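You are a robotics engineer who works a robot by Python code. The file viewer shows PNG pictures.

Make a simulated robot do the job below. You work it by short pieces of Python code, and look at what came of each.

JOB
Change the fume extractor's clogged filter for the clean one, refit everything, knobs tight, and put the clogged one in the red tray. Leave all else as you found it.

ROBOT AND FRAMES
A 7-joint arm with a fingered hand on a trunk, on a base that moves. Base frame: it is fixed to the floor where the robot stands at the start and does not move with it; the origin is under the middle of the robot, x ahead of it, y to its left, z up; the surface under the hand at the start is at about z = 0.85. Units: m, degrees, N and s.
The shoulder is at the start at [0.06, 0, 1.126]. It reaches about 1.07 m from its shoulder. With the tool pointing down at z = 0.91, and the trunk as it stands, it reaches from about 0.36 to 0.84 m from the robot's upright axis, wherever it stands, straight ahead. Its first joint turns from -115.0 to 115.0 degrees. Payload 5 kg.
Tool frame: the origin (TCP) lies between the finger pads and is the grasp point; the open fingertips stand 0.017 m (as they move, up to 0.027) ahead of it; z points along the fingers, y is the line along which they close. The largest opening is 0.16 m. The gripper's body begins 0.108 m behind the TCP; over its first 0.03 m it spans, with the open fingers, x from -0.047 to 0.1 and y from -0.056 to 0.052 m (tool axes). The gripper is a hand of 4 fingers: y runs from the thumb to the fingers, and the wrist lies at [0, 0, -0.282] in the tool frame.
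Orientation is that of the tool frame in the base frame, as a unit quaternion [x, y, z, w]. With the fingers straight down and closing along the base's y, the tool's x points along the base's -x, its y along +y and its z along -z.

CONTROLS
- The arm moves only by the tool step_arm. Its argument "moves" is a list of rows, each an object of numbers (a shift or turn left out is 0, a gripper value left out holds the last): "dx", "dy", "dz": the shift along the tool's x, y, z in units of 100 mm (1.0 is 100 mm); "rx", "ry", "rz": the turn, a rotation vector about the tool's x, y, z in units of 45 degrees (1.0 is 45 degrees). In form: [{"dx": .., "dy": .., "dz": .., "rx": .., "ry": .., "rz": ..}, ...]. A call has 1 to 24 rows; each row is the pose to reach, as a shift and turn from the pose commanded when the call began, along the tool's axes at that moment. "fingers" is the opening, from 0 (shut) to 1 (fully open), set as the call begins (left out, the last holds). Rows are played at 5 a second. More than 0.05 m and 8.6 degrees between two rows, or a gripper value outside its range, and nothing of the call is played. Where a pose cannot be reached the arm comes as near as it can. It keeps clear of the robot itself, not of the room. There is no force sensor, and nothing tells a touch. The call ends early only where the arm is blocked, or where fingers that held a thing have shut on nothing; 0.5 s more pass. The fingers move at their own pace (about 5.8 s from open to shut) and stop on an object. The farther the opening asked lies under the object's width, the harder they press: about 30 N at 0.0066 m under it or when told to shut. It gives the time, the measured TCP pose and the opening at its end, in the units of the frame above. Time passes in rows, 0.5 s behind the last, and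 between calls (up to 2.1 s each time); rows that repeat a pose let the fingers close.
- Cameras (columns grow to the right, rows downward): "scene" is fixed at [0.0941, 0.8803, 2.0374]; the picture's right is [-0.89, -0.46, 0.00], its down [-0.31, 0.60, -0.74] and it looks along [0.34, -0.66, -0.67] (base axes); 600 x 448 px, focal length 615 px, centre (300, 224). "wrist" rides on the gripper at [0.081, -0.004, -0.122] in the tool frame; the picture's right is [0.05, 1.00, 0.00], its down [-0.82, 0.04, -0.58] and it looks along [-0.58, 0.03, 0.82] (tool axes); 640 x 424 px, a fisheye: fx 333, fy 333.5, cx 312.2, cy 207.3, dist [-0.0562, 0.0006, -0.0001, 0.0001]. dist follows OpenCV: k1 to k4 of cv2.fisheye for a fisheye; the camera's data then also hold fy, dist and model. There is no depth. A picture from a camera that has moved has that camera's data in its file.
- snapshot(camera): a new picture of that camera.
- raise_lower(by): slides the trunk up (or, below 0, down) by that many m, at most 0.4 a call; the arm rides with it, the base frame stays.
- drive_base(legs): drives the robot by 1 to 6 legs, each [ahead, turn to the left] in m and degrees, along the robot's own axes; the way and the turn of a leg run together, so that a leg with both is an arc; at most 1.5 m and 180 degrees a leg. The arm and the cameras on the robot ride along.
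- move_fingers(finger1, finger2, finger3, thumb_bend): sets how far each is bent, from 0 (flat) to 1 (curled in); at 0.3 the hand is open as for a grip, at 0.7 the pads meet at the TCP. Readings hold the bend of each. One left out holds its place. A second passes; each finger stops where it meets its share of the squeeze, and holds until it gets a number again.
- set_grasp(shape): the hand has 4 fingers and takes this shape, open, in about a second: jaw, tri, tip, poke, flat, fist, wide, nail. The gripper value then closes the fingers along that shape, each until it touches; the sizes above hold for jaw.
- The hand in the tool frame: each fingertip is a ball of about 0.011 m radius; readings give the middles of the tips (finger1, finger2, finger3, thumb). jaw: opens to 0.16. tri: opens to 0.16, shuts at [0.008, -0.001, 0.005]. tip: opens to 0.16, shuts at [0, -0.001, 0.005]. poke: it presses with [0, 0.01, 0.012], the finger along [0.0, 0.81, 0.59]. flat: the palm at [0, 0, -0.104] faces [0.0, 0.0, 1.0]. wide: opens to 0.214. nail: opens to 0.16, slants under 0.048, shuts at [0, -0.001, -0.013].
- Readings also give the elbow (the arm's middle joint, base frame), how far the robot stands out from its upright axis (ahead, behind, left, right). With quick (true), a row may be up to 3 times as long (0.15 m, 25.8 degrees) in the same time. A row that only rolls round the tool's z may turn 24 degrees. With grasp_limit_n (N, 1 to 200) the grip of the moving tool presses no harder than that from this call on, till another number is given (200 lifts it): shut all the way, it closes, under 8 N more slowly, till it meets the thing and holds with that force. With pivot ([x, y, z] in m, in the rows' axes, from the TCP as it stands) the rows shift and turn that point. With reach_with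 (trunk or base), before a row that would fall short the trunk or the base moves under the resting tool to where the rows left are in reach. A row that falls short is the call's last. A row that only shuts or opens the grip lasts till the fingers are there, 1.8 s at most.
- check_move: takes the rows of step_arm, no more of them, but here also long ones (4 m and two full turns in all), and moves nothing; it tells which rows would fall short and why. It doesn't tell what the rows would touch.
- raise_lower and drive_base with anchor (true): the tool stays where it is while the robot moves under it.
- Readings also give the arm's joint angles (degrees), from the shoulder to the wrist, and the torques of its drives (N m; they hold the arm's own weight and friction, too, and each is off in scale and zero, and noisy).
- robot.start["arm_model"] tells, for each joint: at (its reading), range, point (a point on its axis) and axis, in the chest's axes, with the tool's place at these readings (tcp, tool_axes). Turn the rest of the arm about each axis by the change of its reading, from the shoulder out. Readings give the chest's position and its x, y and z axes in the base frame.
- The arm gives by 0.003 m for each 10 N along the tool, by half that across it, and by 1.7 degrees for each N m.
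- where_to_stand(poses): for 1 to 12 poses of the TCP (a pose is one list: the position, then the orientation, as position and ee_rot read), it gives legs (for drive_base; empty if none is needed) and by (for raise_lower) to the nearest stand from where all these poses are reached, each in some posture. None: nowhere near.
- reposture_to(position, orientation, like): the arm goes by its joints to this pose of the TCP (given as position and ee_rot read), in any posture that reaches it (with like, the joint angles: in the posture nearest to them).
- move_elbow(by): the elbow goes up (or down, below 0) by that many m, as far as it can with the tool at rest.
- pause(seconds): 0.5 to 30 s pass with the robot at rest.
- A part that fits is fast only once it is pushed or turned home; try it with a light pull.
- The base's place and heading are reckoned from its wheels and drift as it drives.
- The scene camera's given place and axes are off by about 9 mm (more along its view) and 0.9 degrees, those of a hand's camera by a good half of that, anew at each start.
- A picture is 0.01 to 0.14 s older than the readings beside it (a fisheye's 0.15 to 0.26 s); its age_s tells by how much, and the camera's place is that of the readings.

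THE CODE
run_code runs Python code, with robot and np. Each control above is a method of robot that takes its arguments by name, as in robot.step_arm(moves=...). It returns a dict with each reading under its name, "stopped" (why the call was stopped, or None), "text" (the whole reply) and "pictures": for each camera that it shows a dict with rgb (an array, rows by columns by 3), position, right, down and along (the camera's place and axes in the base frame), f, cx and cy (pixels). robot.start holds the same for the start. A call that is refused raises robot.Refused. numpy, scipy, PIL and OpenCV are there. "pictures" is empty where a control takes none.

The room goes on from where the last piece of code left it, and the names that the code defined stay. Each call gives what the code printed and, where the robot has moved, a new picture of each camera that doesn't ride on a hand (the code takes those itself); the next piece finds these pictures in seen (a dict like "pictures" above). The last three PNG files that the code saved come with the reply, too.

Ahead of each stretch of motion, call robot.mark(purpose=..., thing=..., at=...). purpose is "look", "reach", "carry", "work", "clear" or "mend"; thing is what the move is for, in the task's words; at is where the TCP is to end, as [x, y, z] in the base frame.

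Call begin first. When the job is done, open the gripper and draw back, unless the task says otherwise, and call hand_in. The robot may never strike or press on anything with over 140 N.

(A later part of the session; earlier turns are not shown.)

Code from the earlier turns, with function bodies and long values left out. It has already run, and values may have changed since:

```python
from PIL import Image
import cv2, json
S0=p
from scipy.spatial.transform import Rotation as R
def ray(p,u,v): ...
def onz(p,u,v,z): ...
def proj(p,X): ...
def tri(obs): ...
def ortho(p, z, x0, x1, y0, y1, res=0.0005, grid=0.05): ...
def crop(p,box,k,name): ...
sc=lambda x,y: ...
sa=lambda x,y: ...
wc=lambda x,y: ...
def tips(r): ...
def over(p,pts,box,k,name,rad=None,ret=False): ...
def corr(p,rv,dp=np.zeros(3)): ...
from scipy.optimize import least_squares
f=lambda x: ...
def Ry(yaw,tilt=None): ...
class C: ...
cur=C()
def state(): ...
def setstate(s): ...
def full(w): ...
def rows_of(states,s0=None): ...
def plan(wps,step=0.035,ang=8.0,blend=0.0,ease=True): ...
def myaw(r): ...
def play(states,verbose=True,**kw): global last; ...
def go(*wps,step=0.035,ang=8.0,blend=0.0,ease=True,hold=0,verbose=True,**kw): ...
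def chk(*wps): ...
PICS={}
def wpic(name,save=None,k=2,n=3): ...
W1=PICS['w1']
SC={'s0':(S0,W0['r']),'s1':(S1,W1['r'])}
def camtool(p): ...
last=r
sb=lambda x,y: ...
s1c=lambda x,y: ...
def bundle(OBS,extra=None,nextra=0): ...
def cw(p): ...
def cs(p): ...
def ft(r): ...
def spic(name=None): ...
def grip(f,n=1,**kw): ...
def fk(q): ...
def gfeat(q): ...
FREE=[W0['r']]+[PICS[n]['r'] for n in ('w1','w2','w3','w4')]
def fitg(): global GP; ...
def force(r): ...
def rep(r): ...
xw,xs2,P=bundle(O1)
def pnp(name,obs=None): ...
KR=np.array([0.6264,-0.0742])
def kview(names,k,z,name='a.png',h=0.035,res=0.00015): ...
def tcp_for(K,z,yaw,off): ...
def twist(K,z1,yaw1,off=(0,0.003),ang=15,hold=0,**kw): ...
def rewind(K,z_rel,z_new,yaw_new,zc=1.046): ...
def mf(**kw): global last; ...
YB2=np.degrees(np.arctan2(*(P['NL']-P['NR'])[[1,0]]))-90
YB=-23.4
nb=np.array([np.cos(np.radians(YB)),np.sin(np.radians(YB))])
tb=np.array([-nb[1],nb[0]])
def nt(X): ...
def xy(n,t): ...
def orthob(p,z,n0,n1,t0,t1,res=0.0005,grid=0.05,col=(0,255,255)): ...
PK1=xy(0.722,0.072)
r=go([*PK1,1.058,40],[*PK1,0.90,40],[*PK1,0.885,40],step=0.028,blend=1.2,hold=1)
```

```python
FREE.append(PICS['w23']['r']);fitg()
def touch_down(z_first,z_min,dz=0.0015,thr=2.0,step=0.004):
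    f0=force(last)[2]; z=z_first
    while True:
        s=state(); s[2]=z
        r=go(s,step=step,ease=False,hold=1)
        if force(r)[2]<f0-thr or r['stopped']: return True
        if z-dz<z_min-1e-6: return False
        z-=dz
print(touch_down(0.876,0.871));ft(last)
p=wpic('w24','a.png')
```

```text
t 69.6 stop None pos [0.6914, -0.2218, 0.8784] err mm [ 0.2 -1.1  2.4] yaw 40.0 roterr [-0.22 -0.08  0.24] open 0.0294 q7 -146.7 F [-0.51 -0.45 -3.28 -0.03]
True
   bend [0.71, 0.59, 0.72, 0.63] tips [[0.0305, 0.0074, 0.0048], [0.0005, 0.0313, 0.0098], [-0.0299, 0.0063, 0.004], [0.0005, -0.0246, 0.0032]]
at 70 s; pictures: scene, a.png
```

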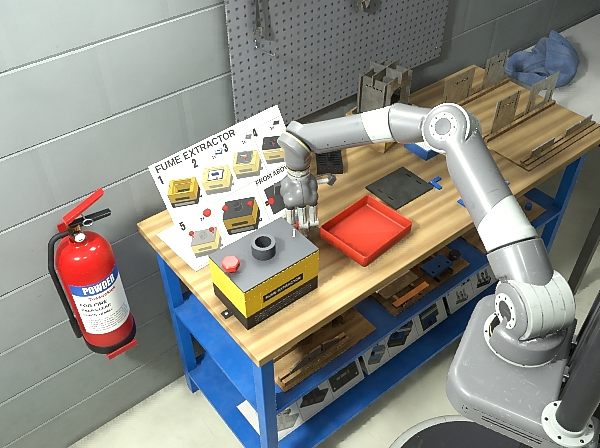

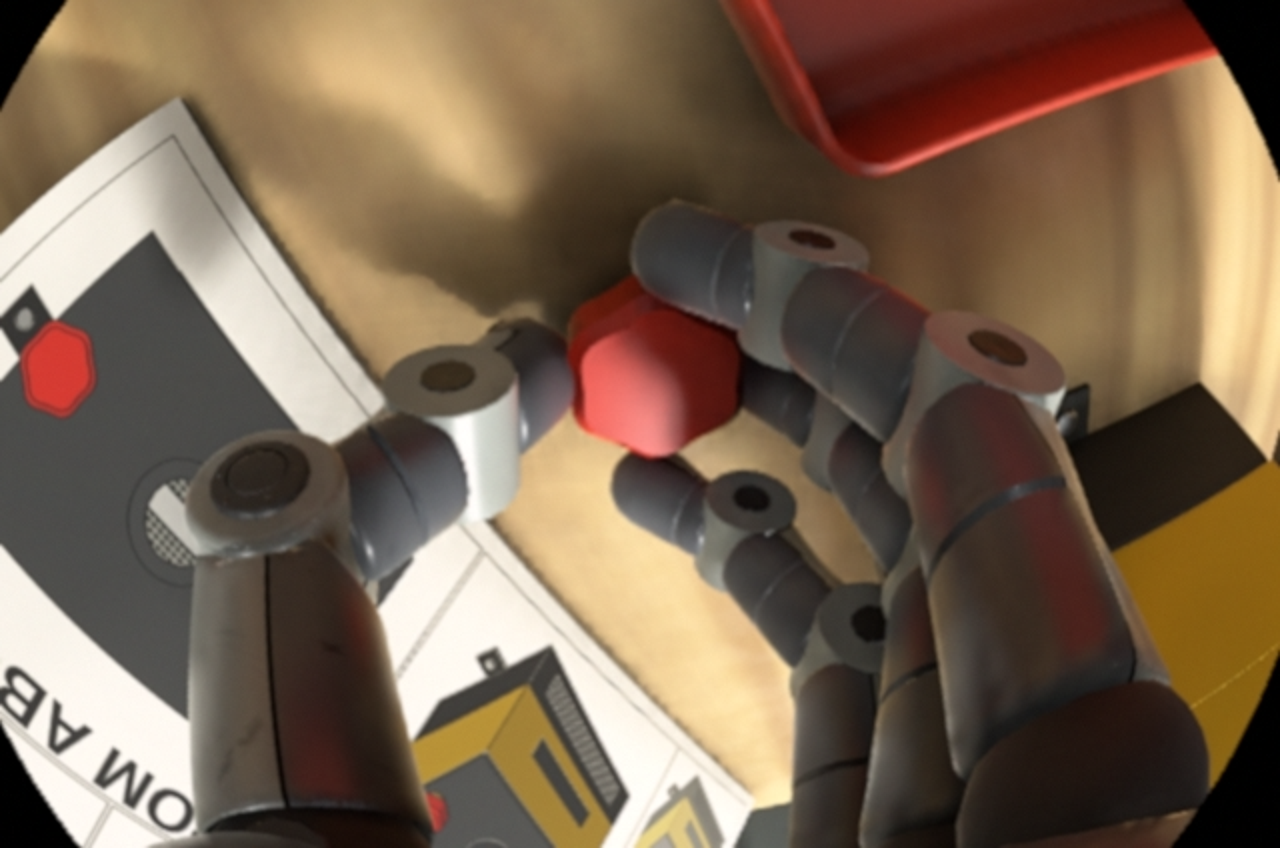

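```python
robot.mark(purpose='clear',thing='right knob',at=[*PK1,0.876])
r=mf(finger1=0.58,finger3=0.58)
r=grip(0.34)
p=wpic('w25','b.png');FREE.append(p['r']);fitg()
KL=xy(0.6043,0.3663);print(KL,nt(KR))
Image.fromarray(np.hstack([ortho(q,1.022,KL[0]-.035,KL[0]+.035,KL[1]-.035,KL[1]+.035,0.0002,0.01) for q in (cw(PICS['w3']),cw(PICS['w22']),cw(PICS['w1']),cs(S0))])).save('a.png')
```

```text
t 70.9 stop None pos [0.6905, -0.221, 0.8777] err mm [-0.7 -0.3  1.7] yaw 40.0 roterr [-0.15  0.07  0.24] open 0.0555 q7 -146.6 F [ 0.09 -0.23 -2.91  0.01]
   bend [0.58, 0.61, 0.58, 0.62] tips [[0.0295, 0.0348, 0.0054], [0.0004, 0.0279, 0.0104], [-0.0307, 0.0359, 0.0059], [-0.0001, -0.0291, 0.0038]]
t 72.2 stop None pos [0.6918, -0.2212, 0.8766] err mm [ 0.6 -0.5  0.6] yaw 40.0 roterr [-0.22 -0.08  0.24] open 0.0548 q7 -146.6 F [-0.13  0.19 -0.1  -0.05]
   bend [0.56, 0.56, 0.56, 0.57] tips [[0.0305, 0.039, 0.0063], [-0.0007, 0.0376, 0.0057], [-0.0303, 0.039, 0.0053], [-0.0002, -0.04, 0.0047]]
[0.7001 0.0962] [0.6043 0.1807]
at 72 s; pictures: scene, b.png, a.png
```

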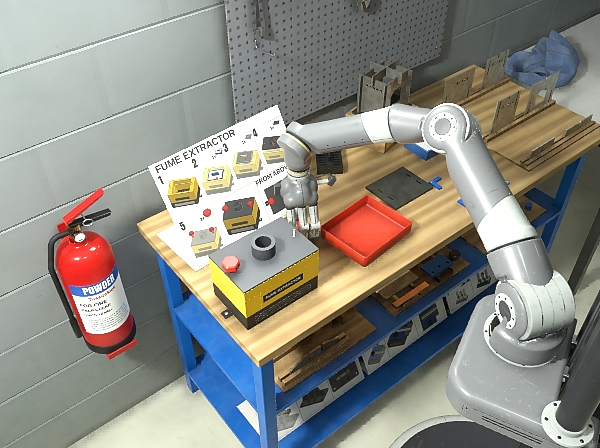

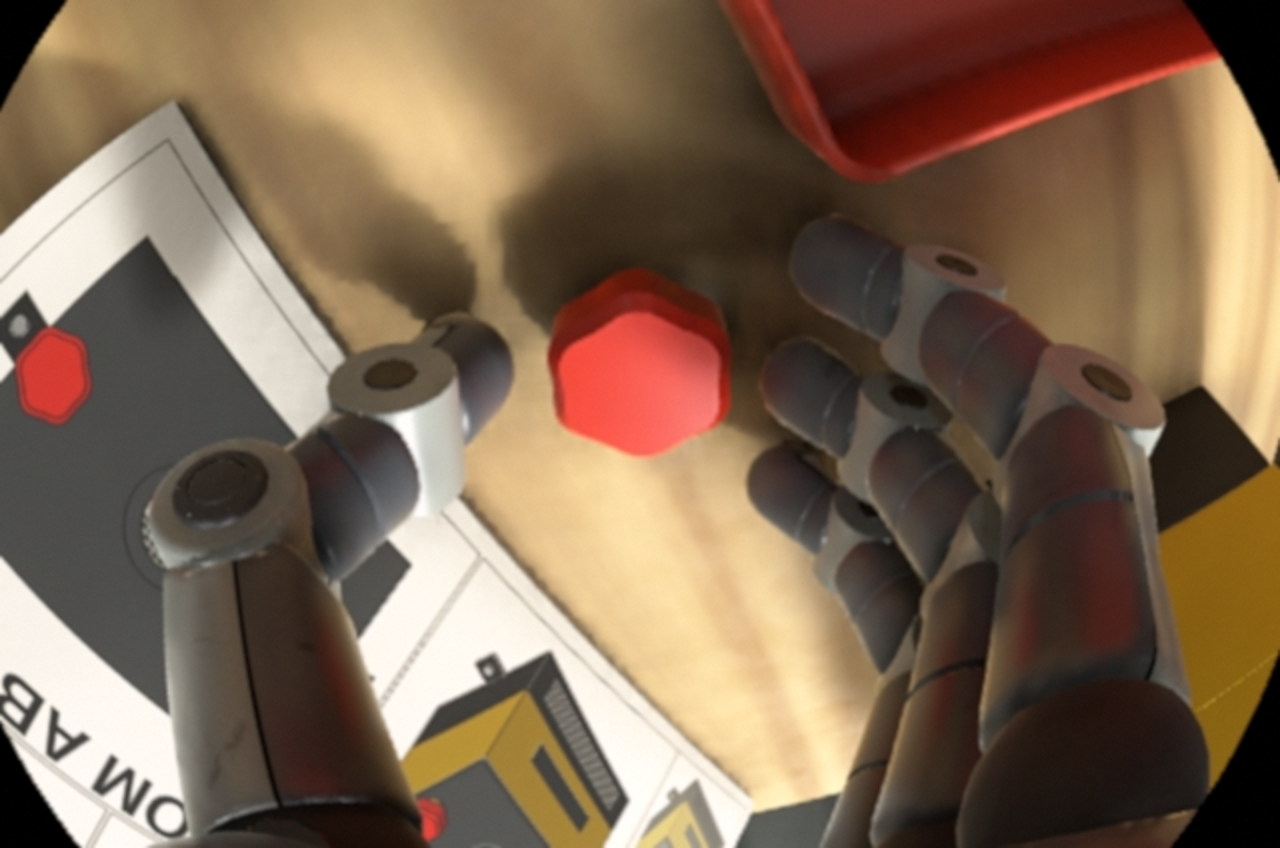

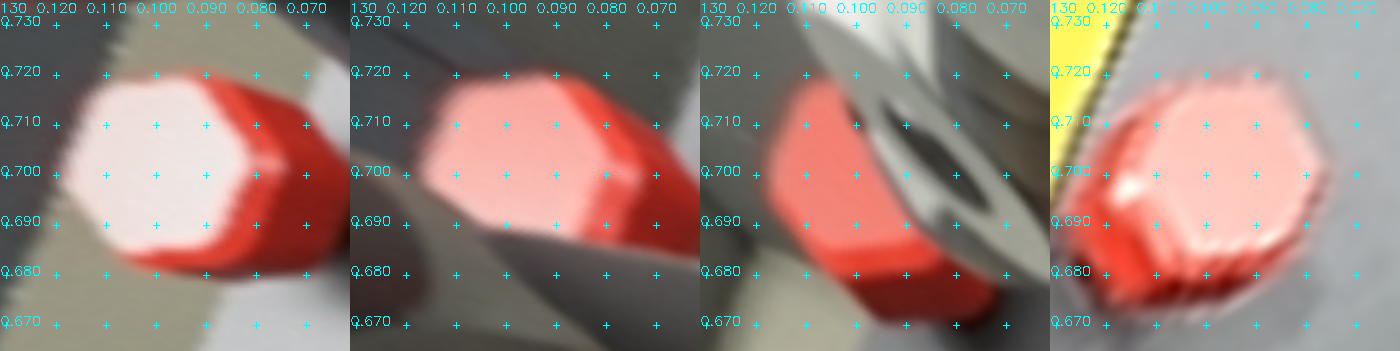

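```python
c=chk([*PK1,1.03,35],[*(PK1*.6+KL*.4),1.08,-90],[*KL,1.07,-255],[*KL,1.0195,-264.5])
robot.mark(purpose='reach',thing='left knob',at=[*KL,1.0195])
if 'every row' in c['text']:
    r=go([*PK1,1.04,36],[*(PK1*.7+KL*.3),1.085,-60],[*KL,1.075,-250],[*KL,1.042,-264.5],step=0.035,ang=20,blend=1.0,quick=True,fingers=0.34)
    p=wpic('w26','b.png');FREE.append(p['r']);fitg()
    kview(['w26'],KL,1.0215)
```

```text
every row is in reach
fingertips at the last pose, as now bent (base frame): [[0.665, 0.063, 1.014], [0.662, 0.092, 1.014], [0.659, 0.122, 1.014], [0.74, 0.1, 1.015]]
t 76.9 stop None pos [0.7008, 0.0941, 1.0413] err mm [ 0.7 -2.1 -0.7] yaw -264.5 roterr [-0.23 -0.25 -0.07] open 0.0539 q7 161.1 F [-0.04  0.27 -0.84 -0.02]
at 77 s; pictures: scene, b.png, a.png
```

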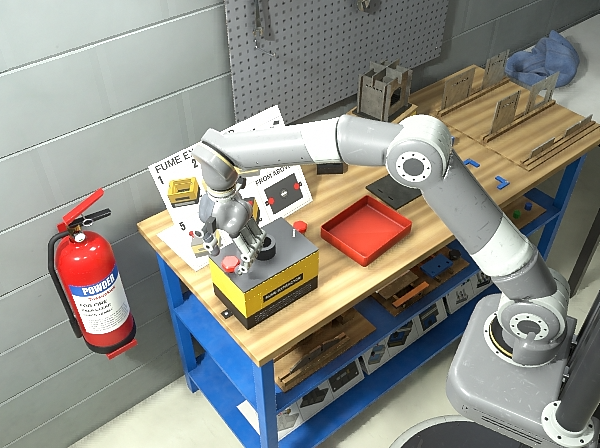

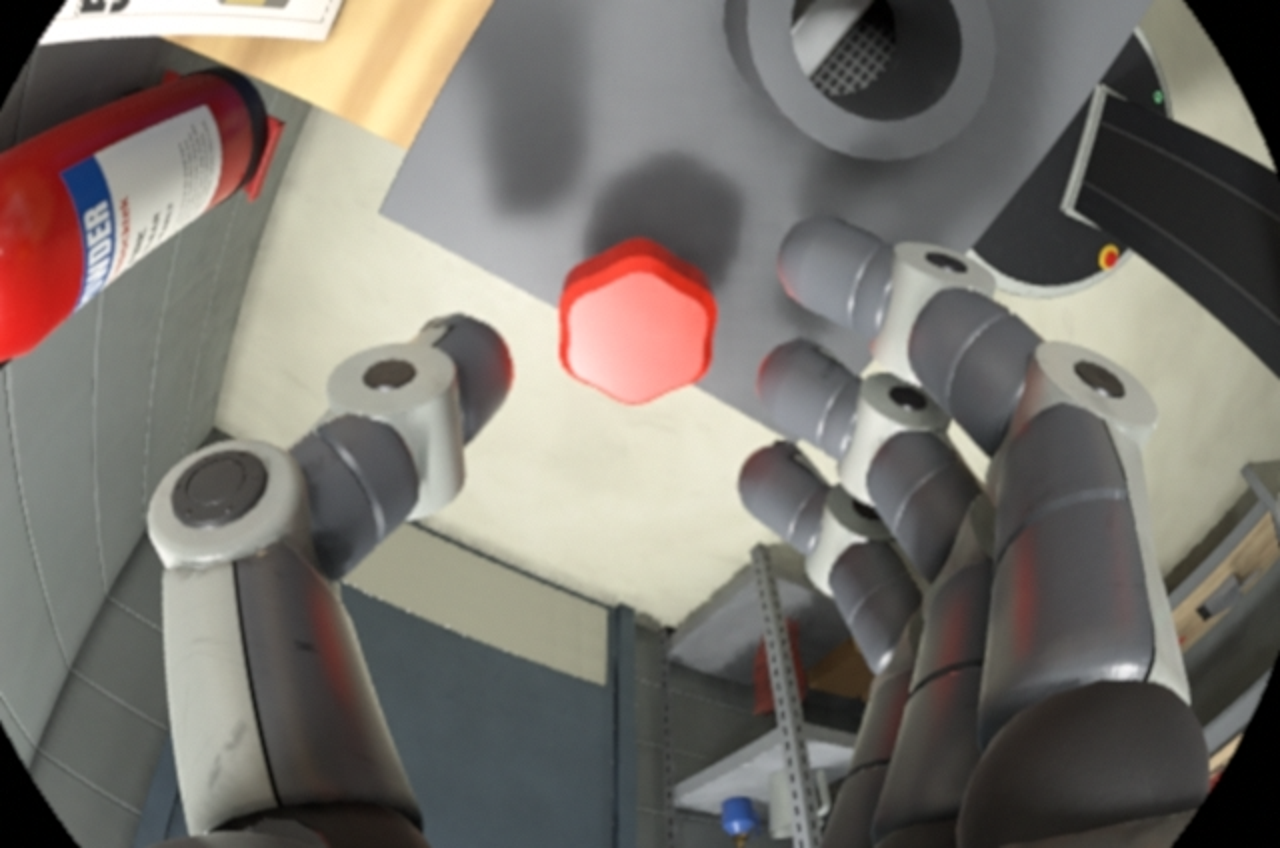

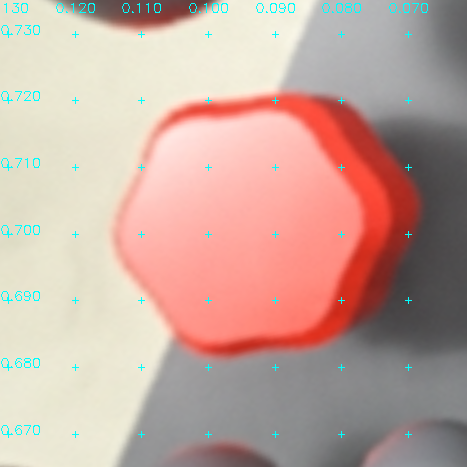

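```python
KL=np.array([0.7005,0.0958])
def kgrip(): return mf(finger1=0.72,finger2=0.70,finger3=0.72,thumb_bend=0.637)
def kcrop(names,f='a.png'): Image.fromarray(np.hstack([over(PICS[n],None,(240,100,400,280),3,None,ret=True) for n in names])).save(f)
r=go([*KL,1.02,-264.5],step=0.012,ease=False)
r=kgrip();wpic('w27')
robot.mark(purpose='work',thing='left knob',at=[*KL,1.021])
r=twist(KL,1.0201,-224.5,off=(0,0),ang=8);ft(r);wpic('w28')
kcrop(['w27','w28'])
```

```text
t 77.7 stop None pos [0.702, 0.0959, 1.0194] err mm [ 1.5  0.1 -0.6] yaw -264.5 roterr [-0.24 -0.09  0.09] open 0.0539 q7 162.4 F [ 0.19  0.48  0.36 -0.02]
t 79.0 stop None pos [0.7011, 0.0954, 1.0187] err mm [ 0.6 -0.4 -1.3] yaw -264.5 roterr [-0.17  0.15  0.18] open 0.031 q7 162.2 F [-3.1  -0.93 -1.23  0.01]
   bend [0.72, 0.59, 0.72, 0.63] tips [[0.0294, 0.007, 0.0027], [0.0002, 0.0301, 0.0104], [-0.0305, 0.0072, 0.0029], [0.0002, -0.0276, 0.0045]]
t 80.5 stop None pos [0.7018, 0.0981, 1.0199] err mm [ 1.3  2.3 -0.2] yaw -224.5 roterr [-0.02  0.26 -0.17] open 0.0308 q7 124.8 F [-1.61 -1.5   1.28  0.03]
   bend [0.72, 0.59, 0.72, 0.63] tips [[0.0302, 0.0063, 0.0033], [0.001, 0.0299, 0.0105], [-0.0305, 0.0072, 0.0029], [-0.0005, -0.0263, 0.0043]]
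at 81 s; pictures: scene, a.png
```

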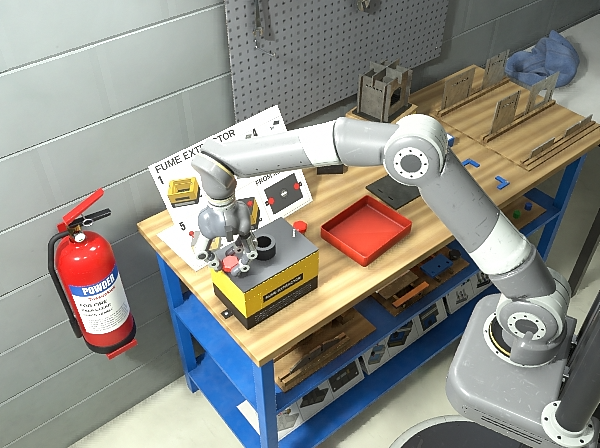

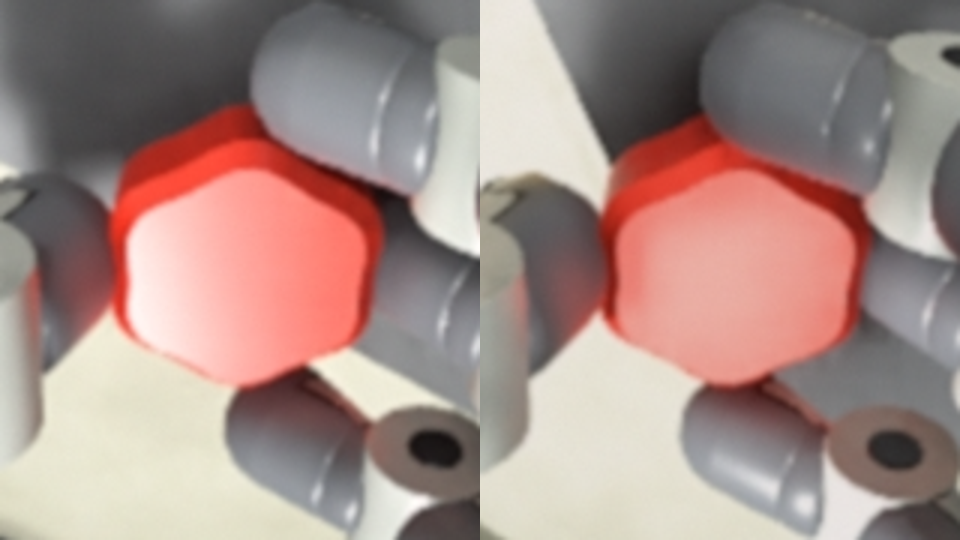

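```python
r=twist(KL,1.021,35.5,off=(0,0));ft(r);wpic('w29')
assert not r['stopped']
robot.mark(purpose='reach',thing='left knob',at=[*KL,1.021])
r=rewind(KL,1.021,1.021,-264.5);ft(r);wpic('w30')
kcrop(['w27','w29','w30'])
```

```text
t 84.8 stop None pos [0.7017, 0.0937, 1.0212] err mm [ 1.2 -2.1  0.2] yaw 35.5 roterr [ 0.29 -0.15  0.25] open 0.0307 q7 -122.2 F [-3.42  2.89 -0.31  0.08]
   bend [0.72, 0.59, 0.72, 0.63] tips [[0.0302, 0.0063, 0.0033], [0.001, 0.0299, 0.0105], [-0.0305, 0.0072, 0.0029], [0.0002, -0.029, 0.005]]
t 86.5 stop None pos [0.701, 0.0957, 1.0217] err mm [ 0.5 -0.1  0.7] yaw 35.5 roterr [ 0.25 -0.04  0.03] open 0.0535 q7 -121.8 F [ 0.56  0.11  0.06 -0.03]
t 90.6 stop None pos [0.7027, 0.0948, 1.0222] err mm [ 2.2 -1.   1.2] yaw -264.5 roterr [-0.08  0.08 -0.15] open 0.0533 q7 162.9 F [-0.1  -0.25 -0.49  0.01]
   bend [0.57, 0.57, 0.57, 0.57] tips [[0.0298, 0.0359, 0.0051], [-0.0005, 0.0372, 0.0063], [-0.0306, 0.0371, 0.0062], [0.0002, -0.0389, 0.004]]
at 91 s; pictures: scene, a.png
```

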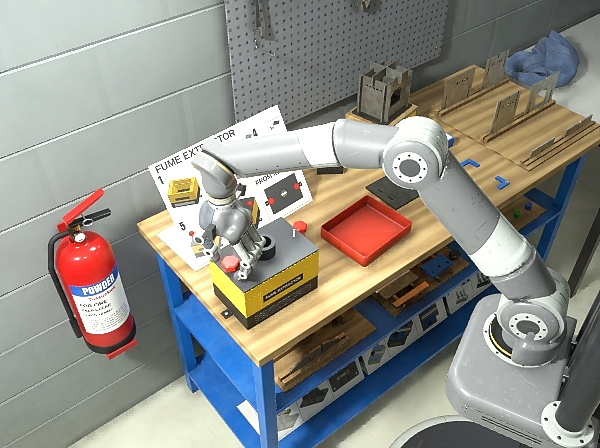

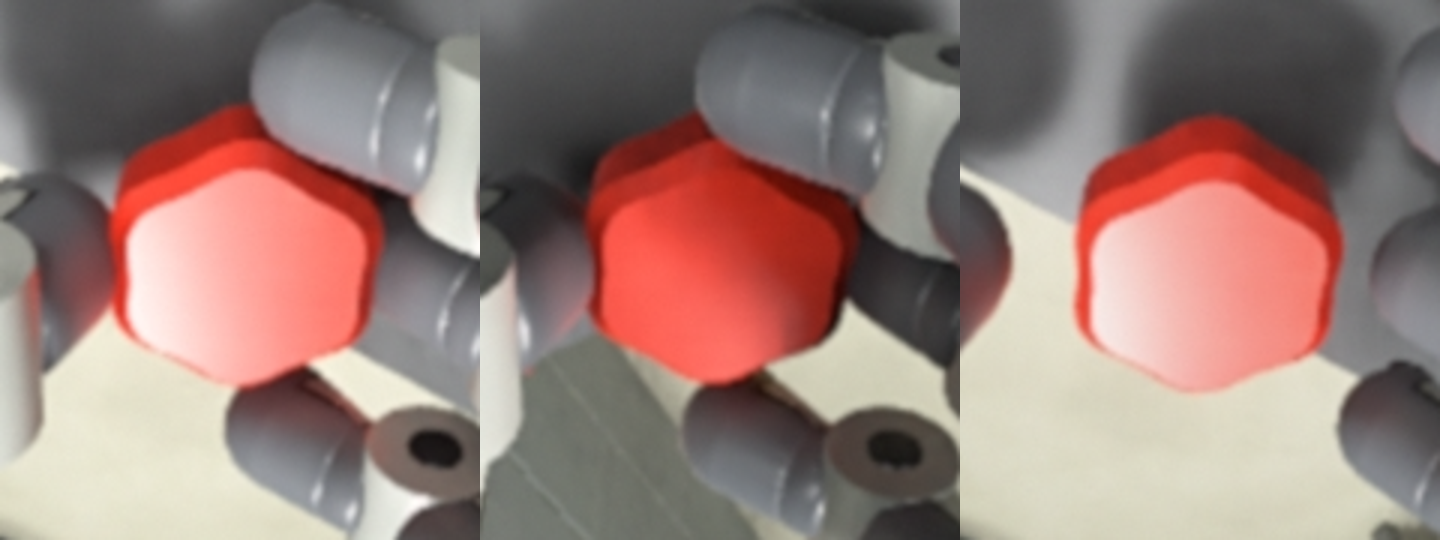

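```python
z=1.021;names=[]
for i in range(2,5):
    r=kgrip(); f0=force(r)[2]
    robot.mark(purpose='work',thing='left knob',at=[*KL,z+0.004])
    r=twist(KL,z+0.004,35.5 if i<4 else 55,off=(0,0),hold=1);ft(r);wpic('wl%d'%i);names.append('wl%d'%i)
    fz=force(r)[2]
    if r['stopped'] or fz<2.5 or i==4: print('end after stroke',i,fz);break
    z+=0.00104
    robot.mark(purpose='reach',thing='left knob',at=[*KL,z])
    r=rewind(KL,z+0.001,z,-264.5,zc=1.047)
    assert not r['stopped']
kcrop(names)
```

```text
t 91.7 stop None pos [0.7025, 0.094, 1.021] err mm [ 2.  -1.8 -0. ] yaw -264.5 roterr [-0.08  0.08  0.09] open 0.0309 q7 162.6 F [-2.1  -0.21 -2.49  0.08]
   bend [0.72, 0.59, 0.72, 0.63] tips [[0.0305, 0.0066, 0.004], [-0.0001, 0.0309, 0.0119], [-0.0295, 0.0071, 0.0038], [-0.0004, -0.0273, 0.0048]]
t 96.5 stop None pos [0.7021, 0.0926, 1.024] err mm [ 1.6 -3.2 -1. ] yaw 35.5 roterr [-0.25  0.04  0.25] open 0.0309 q7 -122.4 F [1.14 3.73 1.86 0.01]
   bend [0.72, 0.59, 0.72, 0.63] tips [[0.0305, 0.0066, 0.004], [-0.0003, 0.0288, 0.0116], [-0.03, 0.0056, 0.0023], [0.0003, -0.0281, 0.0047]]
end after stroke 2 1.86
at 96 s; pictures: scene, a.png
```

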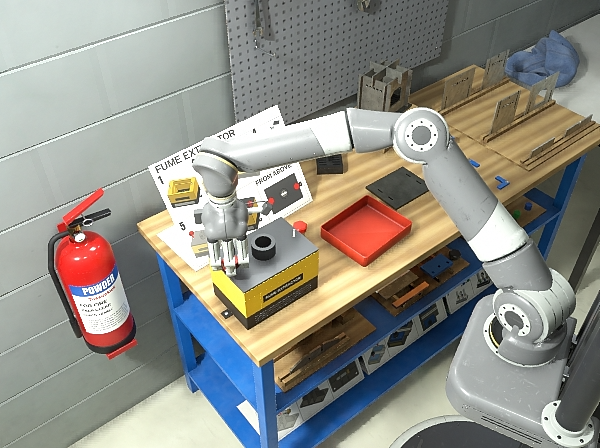

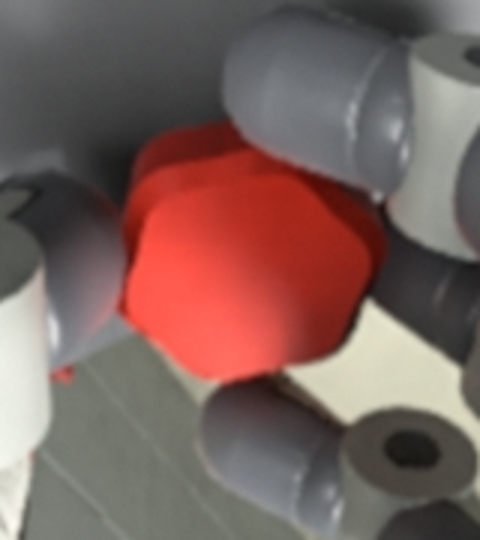

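```python
from scipy import ndimage as ndi
def knob_rings(c,ang,Q=None):
    th=np.linspace(0,2*np.pi,120,endpoint=False); r=KS[0]+KS[1]*np.cos(6*(th-np.radians(ang)))
    out=[]
    for s,dz in((0.875,0),(1,-KS[2]),(1,-(KS[2]+KS[3])/2),(1,-KS[3])):
        X=np.stack([r*s*np.cos(th),r*s*np.sin(th),np.full_like(th,dz)],-1)
        out.append((X if Q is None else Q.apply(X))+c)
    return out
KS=np.array([0.0199,0.0012,0.0028,0.015])
def knob_rad(p,c,ang,uv0,phis,Q=None):
    best=np.zeros(len(phis))
    for ring in knob_rings(c,ang,Q):
        d=proj(p,ring)-uv0; a=np.arctan2(d[:,1],d[:,0]); rr=np.hypot(*d.T); o=np.argsort(a)
        best=np.maximum(best,np.interp(phis,a[o],rr[o],period=2*np.pi))
    return best
def knob_edge(p,uv0):
    im=p['rgb'].astype(float); red=im[...,0]-im[...,1]-np.maximum(im[...,1]-im[...,2],0)
    red=red/(im[...,0]+20)
    phis=np.linspace(-np.pi,np.pi,120,endpoint=False); return red,phis
def knob_fit(name,c0,ang0=None,show=None,p=None):
    p=cw(PICS[name]) if p is None else p; c0=np.array(c0,float); uv0=proj(p,c0-[0,0,0.007])[0]
    red,phis=knob_edge(p,uv0); r0=knob_rad(p,c0,0,uv0,phis); ro=[]
    for ph,rr in zip(phis,r0):
        s=np.arange(rr*.72,rr*1.28,.2); v=ndi.map_coordinates(red,[uv0[1]+s*np.sin(ph),uv0[0]+s*np.cos(ph)],order=1,mode='nearest')
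        g=ndi.gaussian_filter1d(v,3,order=1); ro.append(s[np.argmin(g)])
    ro=np.array(ro);best=None
    for a0 in ([0,20,40] if ang0 is None else [ang0]):
        s=least_squares(lambda x:knob_rad(p,c0+[x[0]/1000,x[1]/1000,0],x[2],uv0,phis)+x[3]-ro,[0,0,a0,0],loss='cauchy',f_scale=0.6)
        if best is None or s.cost<best.cost: best=s
    x=best.x; c=c0+[x[0]/1000,x[1]/1000,0]
    gy=x[2] # lobes along tool x  <=> yaw = ang mod 60
    cmd=PICS[name]['cmd']; rel=Ry(cmd[3]).inv().apply(c-cmd[:3])
    print(name,'centre',c,'lobe ang',round(x[2]%60,1),'rel. hand',round((x[2]-cmd[3]+30)%60-30,1),'dr px',round(x[3],2),'med res',round(np.median(np.abs(best.fun)),2),'in tool mm',np.round(rel*1000,1))
    if show:
        box=(int(uv0[0]-70),int(uv0[1]-70),int(uv0[0]+70),int(uv0[1]+70));k=6
        im=over(p,None,box,k,None,ret=True); rm=knob_rad(p,c,x[2],uv0,phis)
        for ph,a,b in zip(phis,ro,rm):
            for rr,col in((a,(255,255,0)),(b,(0,255,255))):
                q=(uv0+rr*np.array([np.cos(ph),np.sin(ph)])+.5-box[:2])*k; cv2.circle(im,(int(q[0]),int(q[1])),2,col,-1)
        Image.fromarray(im).save(show)
    return c,x[2]%60
robot.mark(purpose='reach',thing='left knob',at=[*KL,1.022])
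r=go([*KL,1.024,cur.yaw],ease=False,hold=3,fingers=0.33);wpic('w31')
for n,z in(('w26',1.0215),('w30',1.0225)): knob_fit(n,[*KL,z])
for n,z in(('w2',1.0215),('w3',1.0215),('w4',1.0215),('w9',1.0225),('w10',1.0225),('w14',1.0236),('w17',1.0246)): knob_fit(n,[*KR,z])
K1,A1=knob_fit('w25',[*PK1,0.879])
c,a=knob_fit('w31',[*KL,1.0235],show='a.png')
```

```text
t 97.7 stop None pos [0.701, 0.0952, 1.0241] err mm [ 0.5 -0.6  0.1] yaw 35.5 roterr [-0.03  0.11  0.03] open 0.0543 q7 -122.2 F [-0.1  -0.02 -0.4  -0.07]
w26 centre [0.7011 0.0947 1.0215] lobe ang 36.5 rel. hand 1.0 dr px 1.01 med res 0.27 in tool mm [ 1.6 -0.8 20.5]
w30 centre [0.7008 0.0985 1.0225] lobe ang 35.4 rel. hand -0.1 dr px 1.31 med res 0.32 in tool mm [-2.7 -0.5 -1.5]
w2 centre [ 0.625  -0.0744  1.0215] lobe ang 36.3 rel. hand 6.3 dr px 1.07 med res 0.44 in tool mm [15.8  2.7 78.5]
w3 centre [ 0.6266 -0.0729  1.0215] lobe ang 36.8 rel. hand 1.8 dr px 1.46 med res 0.45 in tool mm [ 2.2 -2.5 46.5]
w4 centre [ 0.626  -0.0759  1.0215] lobe ang 37.6 rel. hand 2.6 dr px 0.91 med res 0.64 in tool mm [ 2.3  0.8 -2. ]
w9 centre [ 0.6281 -0.0758  1.0225] lobe ang 36.3 rel. hand 1.3 dr px 2.44 med res 0.42 in tool mm [ 0.1 -2.6 -0.5]
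w10 centre [ 0.6264 -0.0755  1.0225] lobe ang 35.9 rel. hand 0.9 dr px 1.54 med res 0.52 in tool mm [ 1.3  0.1 -1.3]
w14 centre [ 0.6276 -0.0737  1.0236] lobe ang 35.8 rel. hand 0.8 dr px 2.59 med res 0.5 in tool mm [-0.4 -1.3 -2.1]
w17 centre [ 0.6265 -0.075   1.0246] lobe ang 27.0 rel. hand 3.0 dr px 1.17 med res 0.81 in tool mm [ 0.8 -0.2  0.9]
w25 centre [ 0.691  -0.2212  0.879 ] lobe ang 47.2 rel. hand 7.2 dr px 1.48 med res 0.38 in tool mm [ 0.5 -0.2 -3. ]
w31 centre [0.7008 0.0957 1.0235] lobe ang 25.2 rel. hand -10.3 dr px 1.36 med res 0.39 in tool mm [-0.2 -0.3  0.5]
at 98 s; pictures: scene, a.png
```

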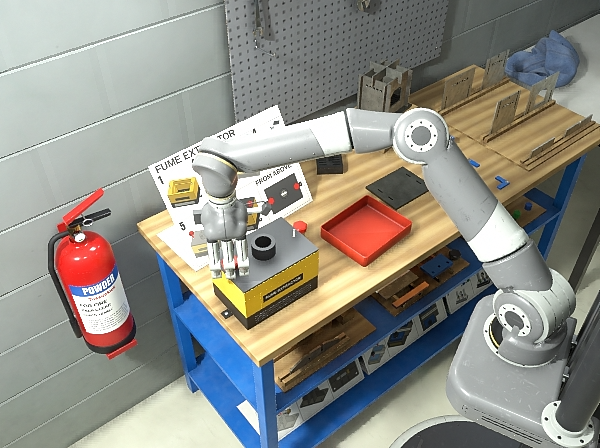

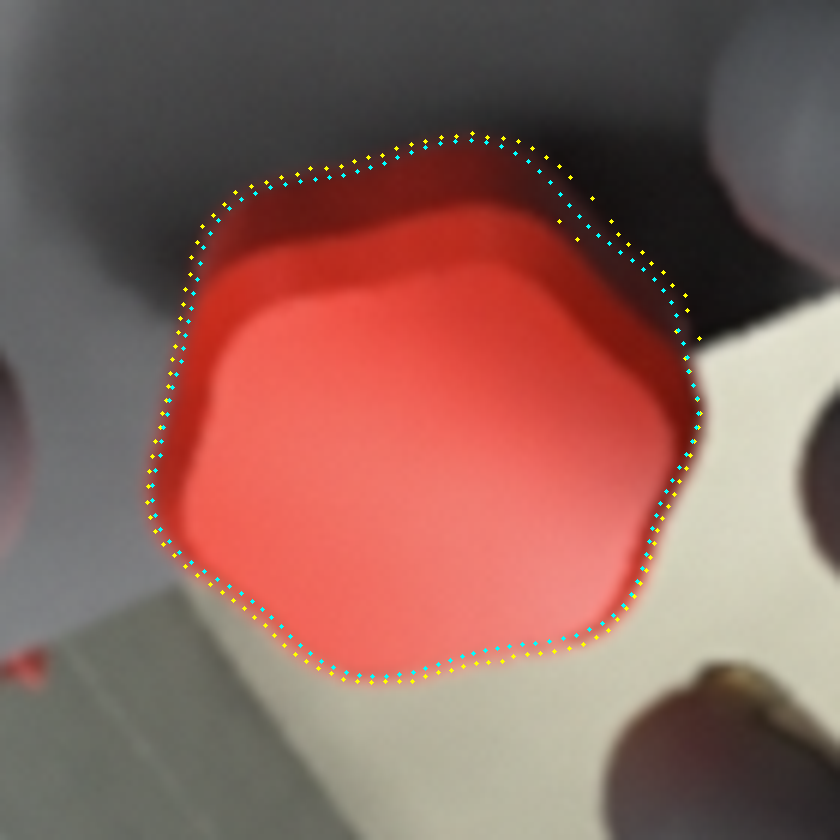

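```python
def mean_cam():
    ps=[p for n,p in PICS.items() if n[0]=='w' and 'r' in p]
    pos=np.mean([camtool(p)[0] for p in ps],0)
    Rs=R.concatenate([R.from_quat(p['r']['ee_rot']).inv()*R.from_matrix(np.stack([p['right'],p['down'],p['along']],1)) for p in ps])
    return pos,Rs.mean()
CP,CR=mean_cam();print(CP,CR.as_matrix().T)
def cmdcam(p,s=None):
    s=p['cmd'] if s is None else s; Rt=Ry(s[3],s[4:7]); q=dict(p); M=(Rt*CR).as_matrix()
    q['position']=s[:3]+Rt.apply(CP); q['right'],q['down'],q['along']=M.T; return q
def cwc(p): return cw(cmdcam(p))
for n,z in(('w26',1.0215),('w30',1.0225),('w31',1.0235)): knob_fit(n,[*KL,z],p=cwc(PICS[n]))
for n,z in(('w2',1.0215),('w3',1.0215),('w9',1.0225),('w10',1.0225),('w14',1.0236),('w17',1.0246)): knob_fit(n,[*KR,z],p=cwc(PICS[n]))
c=chk([*KL,1.047,-120],[*KL,1.022,-271]); assert 'every row' in c['text']
r=go([*KL,1.047,33],[*KL,1.047,-261],[*KL,1.022,-271],step=0.016,ang=20,blend=0.6,quick=True); assert not r['stopped']
wpic('w32');knob_fit('w32',[*KL,1.0235],p=cwc(PICS['w32']))
r=kgrip()
robot.mark(purpose='work',thing='left knob',at=[*KL,1.0235])
r=twist(KL,1.0235,35,off=(0,0));ft(r);wpic('w33'); assert not r['stopped']
robot.mark(purpose='reach',thing='left knob',at=[*KL,1.0231])
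r=go([*KL,1.0235,cur.yaw],ease=False,hold=3,fingers=0.33);wpic('w34')
c,a=knob_fit('w34',[*KL,1.0246],p=cwc(PICS['w34']))
kcrop(['w32','w33','w34'])
```

```text
[ 0.0809 -0.0046 -0.1224] [[ 0.0518  0.9987 -0.0003]
 [-0.8152  0.0421 -0.5777]
 [-0.5769  0.0302  0.8162]]
w26 centre [0.7004 0.0976 1.0215] lobe ang 36.5 rel. hand 1.0 dr px 0.99 med res 0.26 in tool mm [-1.3 -0.5 20.5]
w30 centre [0.6991 0.0984 1.0225] lobe ang 35.6 rel. hand 0.1 dr px 1.23 med res 0.37 in tool mm [-2.7  1.2 -1.5]
w31 centre [0.7017 0.095  1.0235] lobe ang 25.1 rel. hand -10.4 dr px 1.13 med res 0.42 in tool mm [-0.5 -1.4  0.5]
w2 centre [ 0.6239 -0.0754  1.0215] lobe ang 36.2 rel. hand 6.2 dr px 1.02 med res 0.41 in tool mm [14.3  3.  78.5]
w3 centre [ 0.6264 -0.0741  1.0215] lobe ang 37.3 rel. hand 2.3 dr px 1.49 med res 0.44 in tool mm [ 3.3 -2.1 46.5]
w9 centre [ 0.6284 -0.0751  1.0225] lobe ang 36.3 rel. hand 1.3 dr px 2.53 med res 0.42 in tool mm [-0.6 -2.3 -0.5]
w10 centre [ 0.6265 -0.074   1.0225] lobe ang 36.3 rel. hand 1.3 dr px 1.78 med res 0.59 in tool mm [-0.2 -0.1 -1.3]
w14 centre [ 0.6267 -0.0747  1.0236] lobe ang 35.7 rel. hand 0.7 dr px 1.68 med res 0.59 in tool mm [ 0.5 -0.3 -2.1]
w17 centre [ 0.6262 -0.0733  1.0246] lobe ang 26.4 rel. hand 2.4 dr px 1.37 med res 0.83 in tool mm [-0.9  0.3  0.9]
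every row is in reach
fingertips at the last pose, as now bent (base frame): [[0.665, 0.066, 1.016], [0.662, 0.096, 1.016], [0.666, 0.126, 1.017], [0.743, 0.095, 1.019]]
t 102.0 stop None pos [0.7018, 0.0952, 1.0235] err mm [ 1.3 -0.6  1.5] yaw -271.0 roterr [ 0.08 -0.08 -0.13] open 0.0518 q7 169.3 F [ 0.08 -0.05 -0.62  0.05]
w32 centre [0.7008 0.0964 1.0235] lobe ang 23.6 rel. hand -5.4 dr px 1.0 med res 0.53 in tool mm [-0.6 -0.3 -1.5]
t 103.2 stop None pos [0.7019, 0.0966, 1.0231] err mm [1.4 0.8 1.1] yaw -271.0 roterr [0.08 0.08 0.19] open 0.0318 q7 168.8 F [-4.16 -0.87 -2.55 -0.05]
   bend [0.71, 0.6, 0.72, 0.63] tips [[0.0304, 0.0077, 0.004], [0.0002, 0.0288, 0.0097], [-0.0305, 0.0068, 0.0031], [0.0, -0.0279, 0.0059]]
t 108.0 stop None pos [0.7027, 0.0928, 1.0225] err mm [ 2.2 -3.  -1. ] yaw 35.0 roterr [ 0.25 -0.04  0.17] open 0.0293 q7 -121.4 F [-2.41  4.56  0.81  0.06]
   bend [0.72, 0.59, 0.72, 0.64] tips [[0.0301, 0.0073, 0.0039], [0.0005, 0.0289, 0.0112], [-0.0302, 0.0063, 0.003], [0.0002, -0.0269, 0.0047]]
t 109.3 stop None pos [0.7002, 0.0952, 1.0238] err mm [-0.3 -0.6  0.3] yaw 35.0 roterr [ 0.25 -0.04  0.02] open 0.0555 q7 -121.0 F [ 0.01 -0.27 -0.43 -0.09]
w34 centre [0.7027 0.095  1.0246] lobe ang 21.7 rel. hand -13.3 dr px 1.21 med res 0.38 in tool mm [-1.3 -1.9 -1.1]
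at 109 s; pictures: scene, a.png
```

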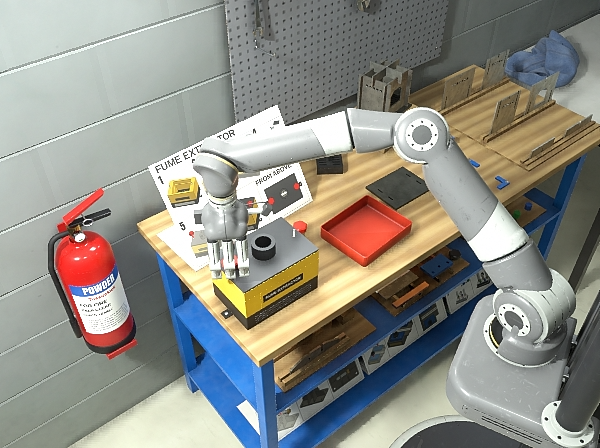

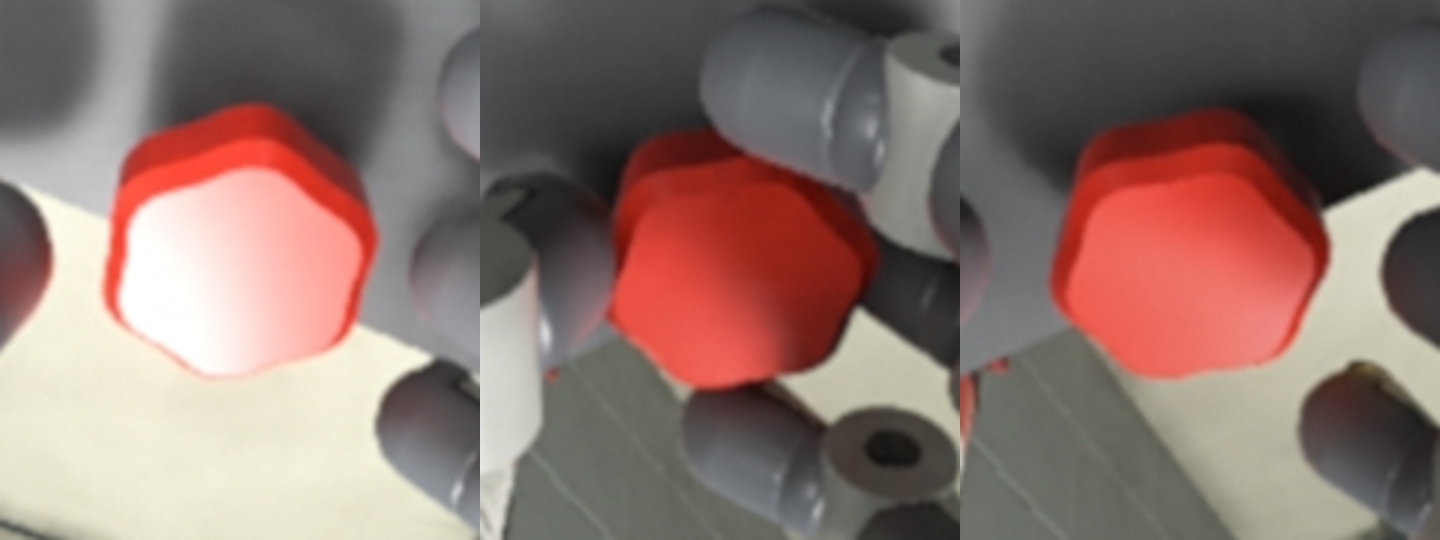

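```python
c=chk([*KL,1.047,-120],[*KL,1.0235,-219],[*KL,1.025,-70],[*KL,1.027,72]); assert 'every row' in c['text']
r=go([*KL,1.048,33],[*KL,1.048,-209],[*KL,1.0238,-219],step=0.016,ang=20,blend=0.6,quick=True); assert not r['stopped']
wpic('w35');knob_fit('w35',[*KL,1.0246],p=cwc(PICS['w35']));FREE.append(PICS['w35']['r']);FREE.append(PICS['w34']['r']);fitg()
r=kgrip()
robot.mark(purpose='work',thing='left knob',at=[*KL,1.028])
r=twist(KL,1.028,72,off=(0,0.001),hold=1);ft(r);wpic('w36')
kcrop(['w35','w36'])
```

```text
every row is in reach
fingertips at the last pose, as now bent (base frame): [[0.658, 0.078, 1.022], [0.665, 0.107, 1.021], [0.677, 0.135, 1.022], [0.741, 0.083, 1.024]]
t 113.0 stop None pos [0.7035, 0.0976, 1.0252] err mm [3.  1.8 1.4] yaw -219.0 roterr [-0.03  0.25 -0.26] open 0.0526 q7 121.0 F [-0.29 -0.24  0.14  0.02]
w35 centre [0.6979 0.0944 1.0246] lobe ang 19.7 rel. hand -1.3 dr px 1.32 med res 0.5 in tool mm [-1.2  2.7 -0.8]
t 114.2 stop None pos [0.702, 0.0975, 1.0267] err mm [1.5 1.7 2.9] yaw -219.0 roterr [-0.29  0.22 -0.01] open 0.0302 q7 120.7 F [ 0.29  0.83 -3.   -0.03]
   bend [0.72, 0.58, 0.72, 0.63] tips [[0.0293, 0.0073, 0.0036], [-0.0004, 0.0313, 0.0115], [-0.0298, 0.0071, 0.0043], [0.0003, -0.0269, 0.0042]]
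t 118.8 stop None pos [0.7019, 0.0933, 1.0289] err mm [ 0.4 -2.2  0.9] yaw 72.0 roterr [-0.03 -0.16  0.5 ] open 0.0294 q7 -158.3 F [-1.99  2.05  0.09 -0.05]
   bend [0.72, 0.58, 0.72, 0.64] tips [[0.0311, 0.0058, 0.0042], [-0.0004, 0.0313, 0.0115], [-0.0302, 0.006, 0.0045], [-0.0001, -0.026, 0.0047]]
at 119 s; pictures: scene, a.png
```

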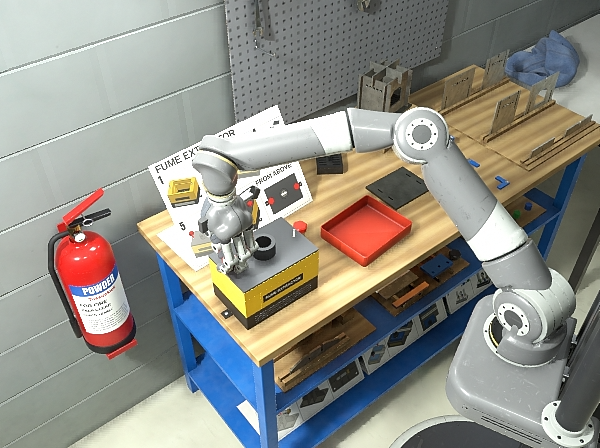

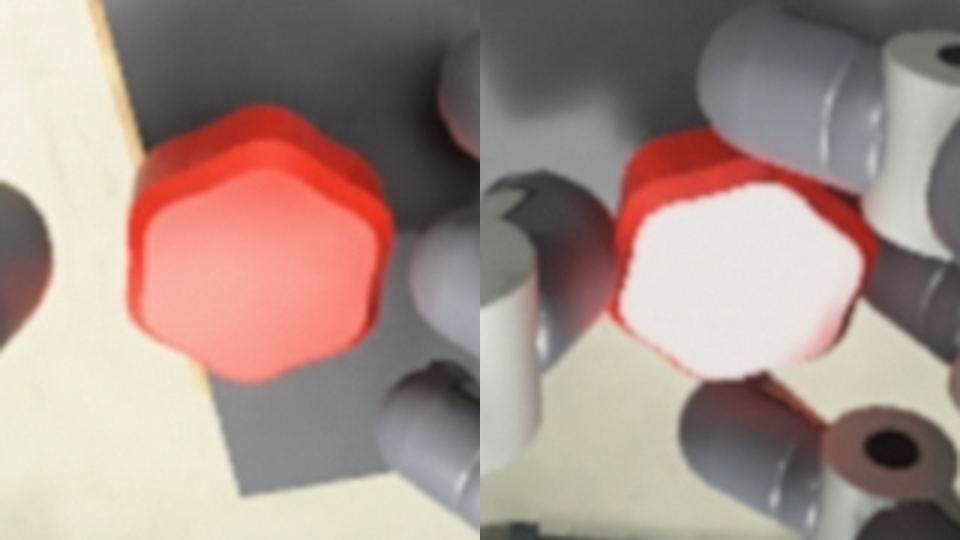

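```python
PK2=xy(0.49,0.085);print(PK2)
robot.mark(purpose='carry',thing='left knob',at=[*PK2,0.878])
s=state();s[2]=1.033
r=go(s,step=0.003,ease=False,hold=1);ft(r);wpic('w37')
if force(r)[2]<3.5:
    s[2]=1.06; r=go(s,step=0.008,ease=False);ft(r)
wpic('w38','b.png')
kcrop(['w36','w37','w38'])
```

```text
[ 0.4835 -0.1166]
t 119.4 stop None pos [0.7015, 0.0936, 1.033] err mm [ 0.  -1.9  0. ] yaw 72.0 roterr [ 0.23 -0.12  0.18] open 0.0294 q7 -158.6 F [-2.5   1.61  1.1  -0.07]
   bend [0.72, 0.58, 0.72, 0.64] tips [[0.0311, 0.0058, 0.0042], [-0.0004, 0.0313, 0.0115], [-0.0302, 0.006, 0.0045], [-0.0001, -0.026, 0.0047]]
t 120.7 stop None pos [0.7014, 0.0959, 1.0601] err mm [-0.1  0.4  0.1] yaw 72.0 roterr [ 0.16 -0.03  0.02] open 0.0285 q7 -161.0 F [ 0.02  0.35  0.44 -0.06]
   bend [0.72, 0.58, 0.72, 0.65] tips [[0.0311, 0.0058, 0.0042], [0.0002, 0.0318, 0.0122], [-0.0302, 0.006, 0.0045], [0.0002, -0.025, 0.0055]]
at 121 s; pictures: scene, b.png, a.png
```

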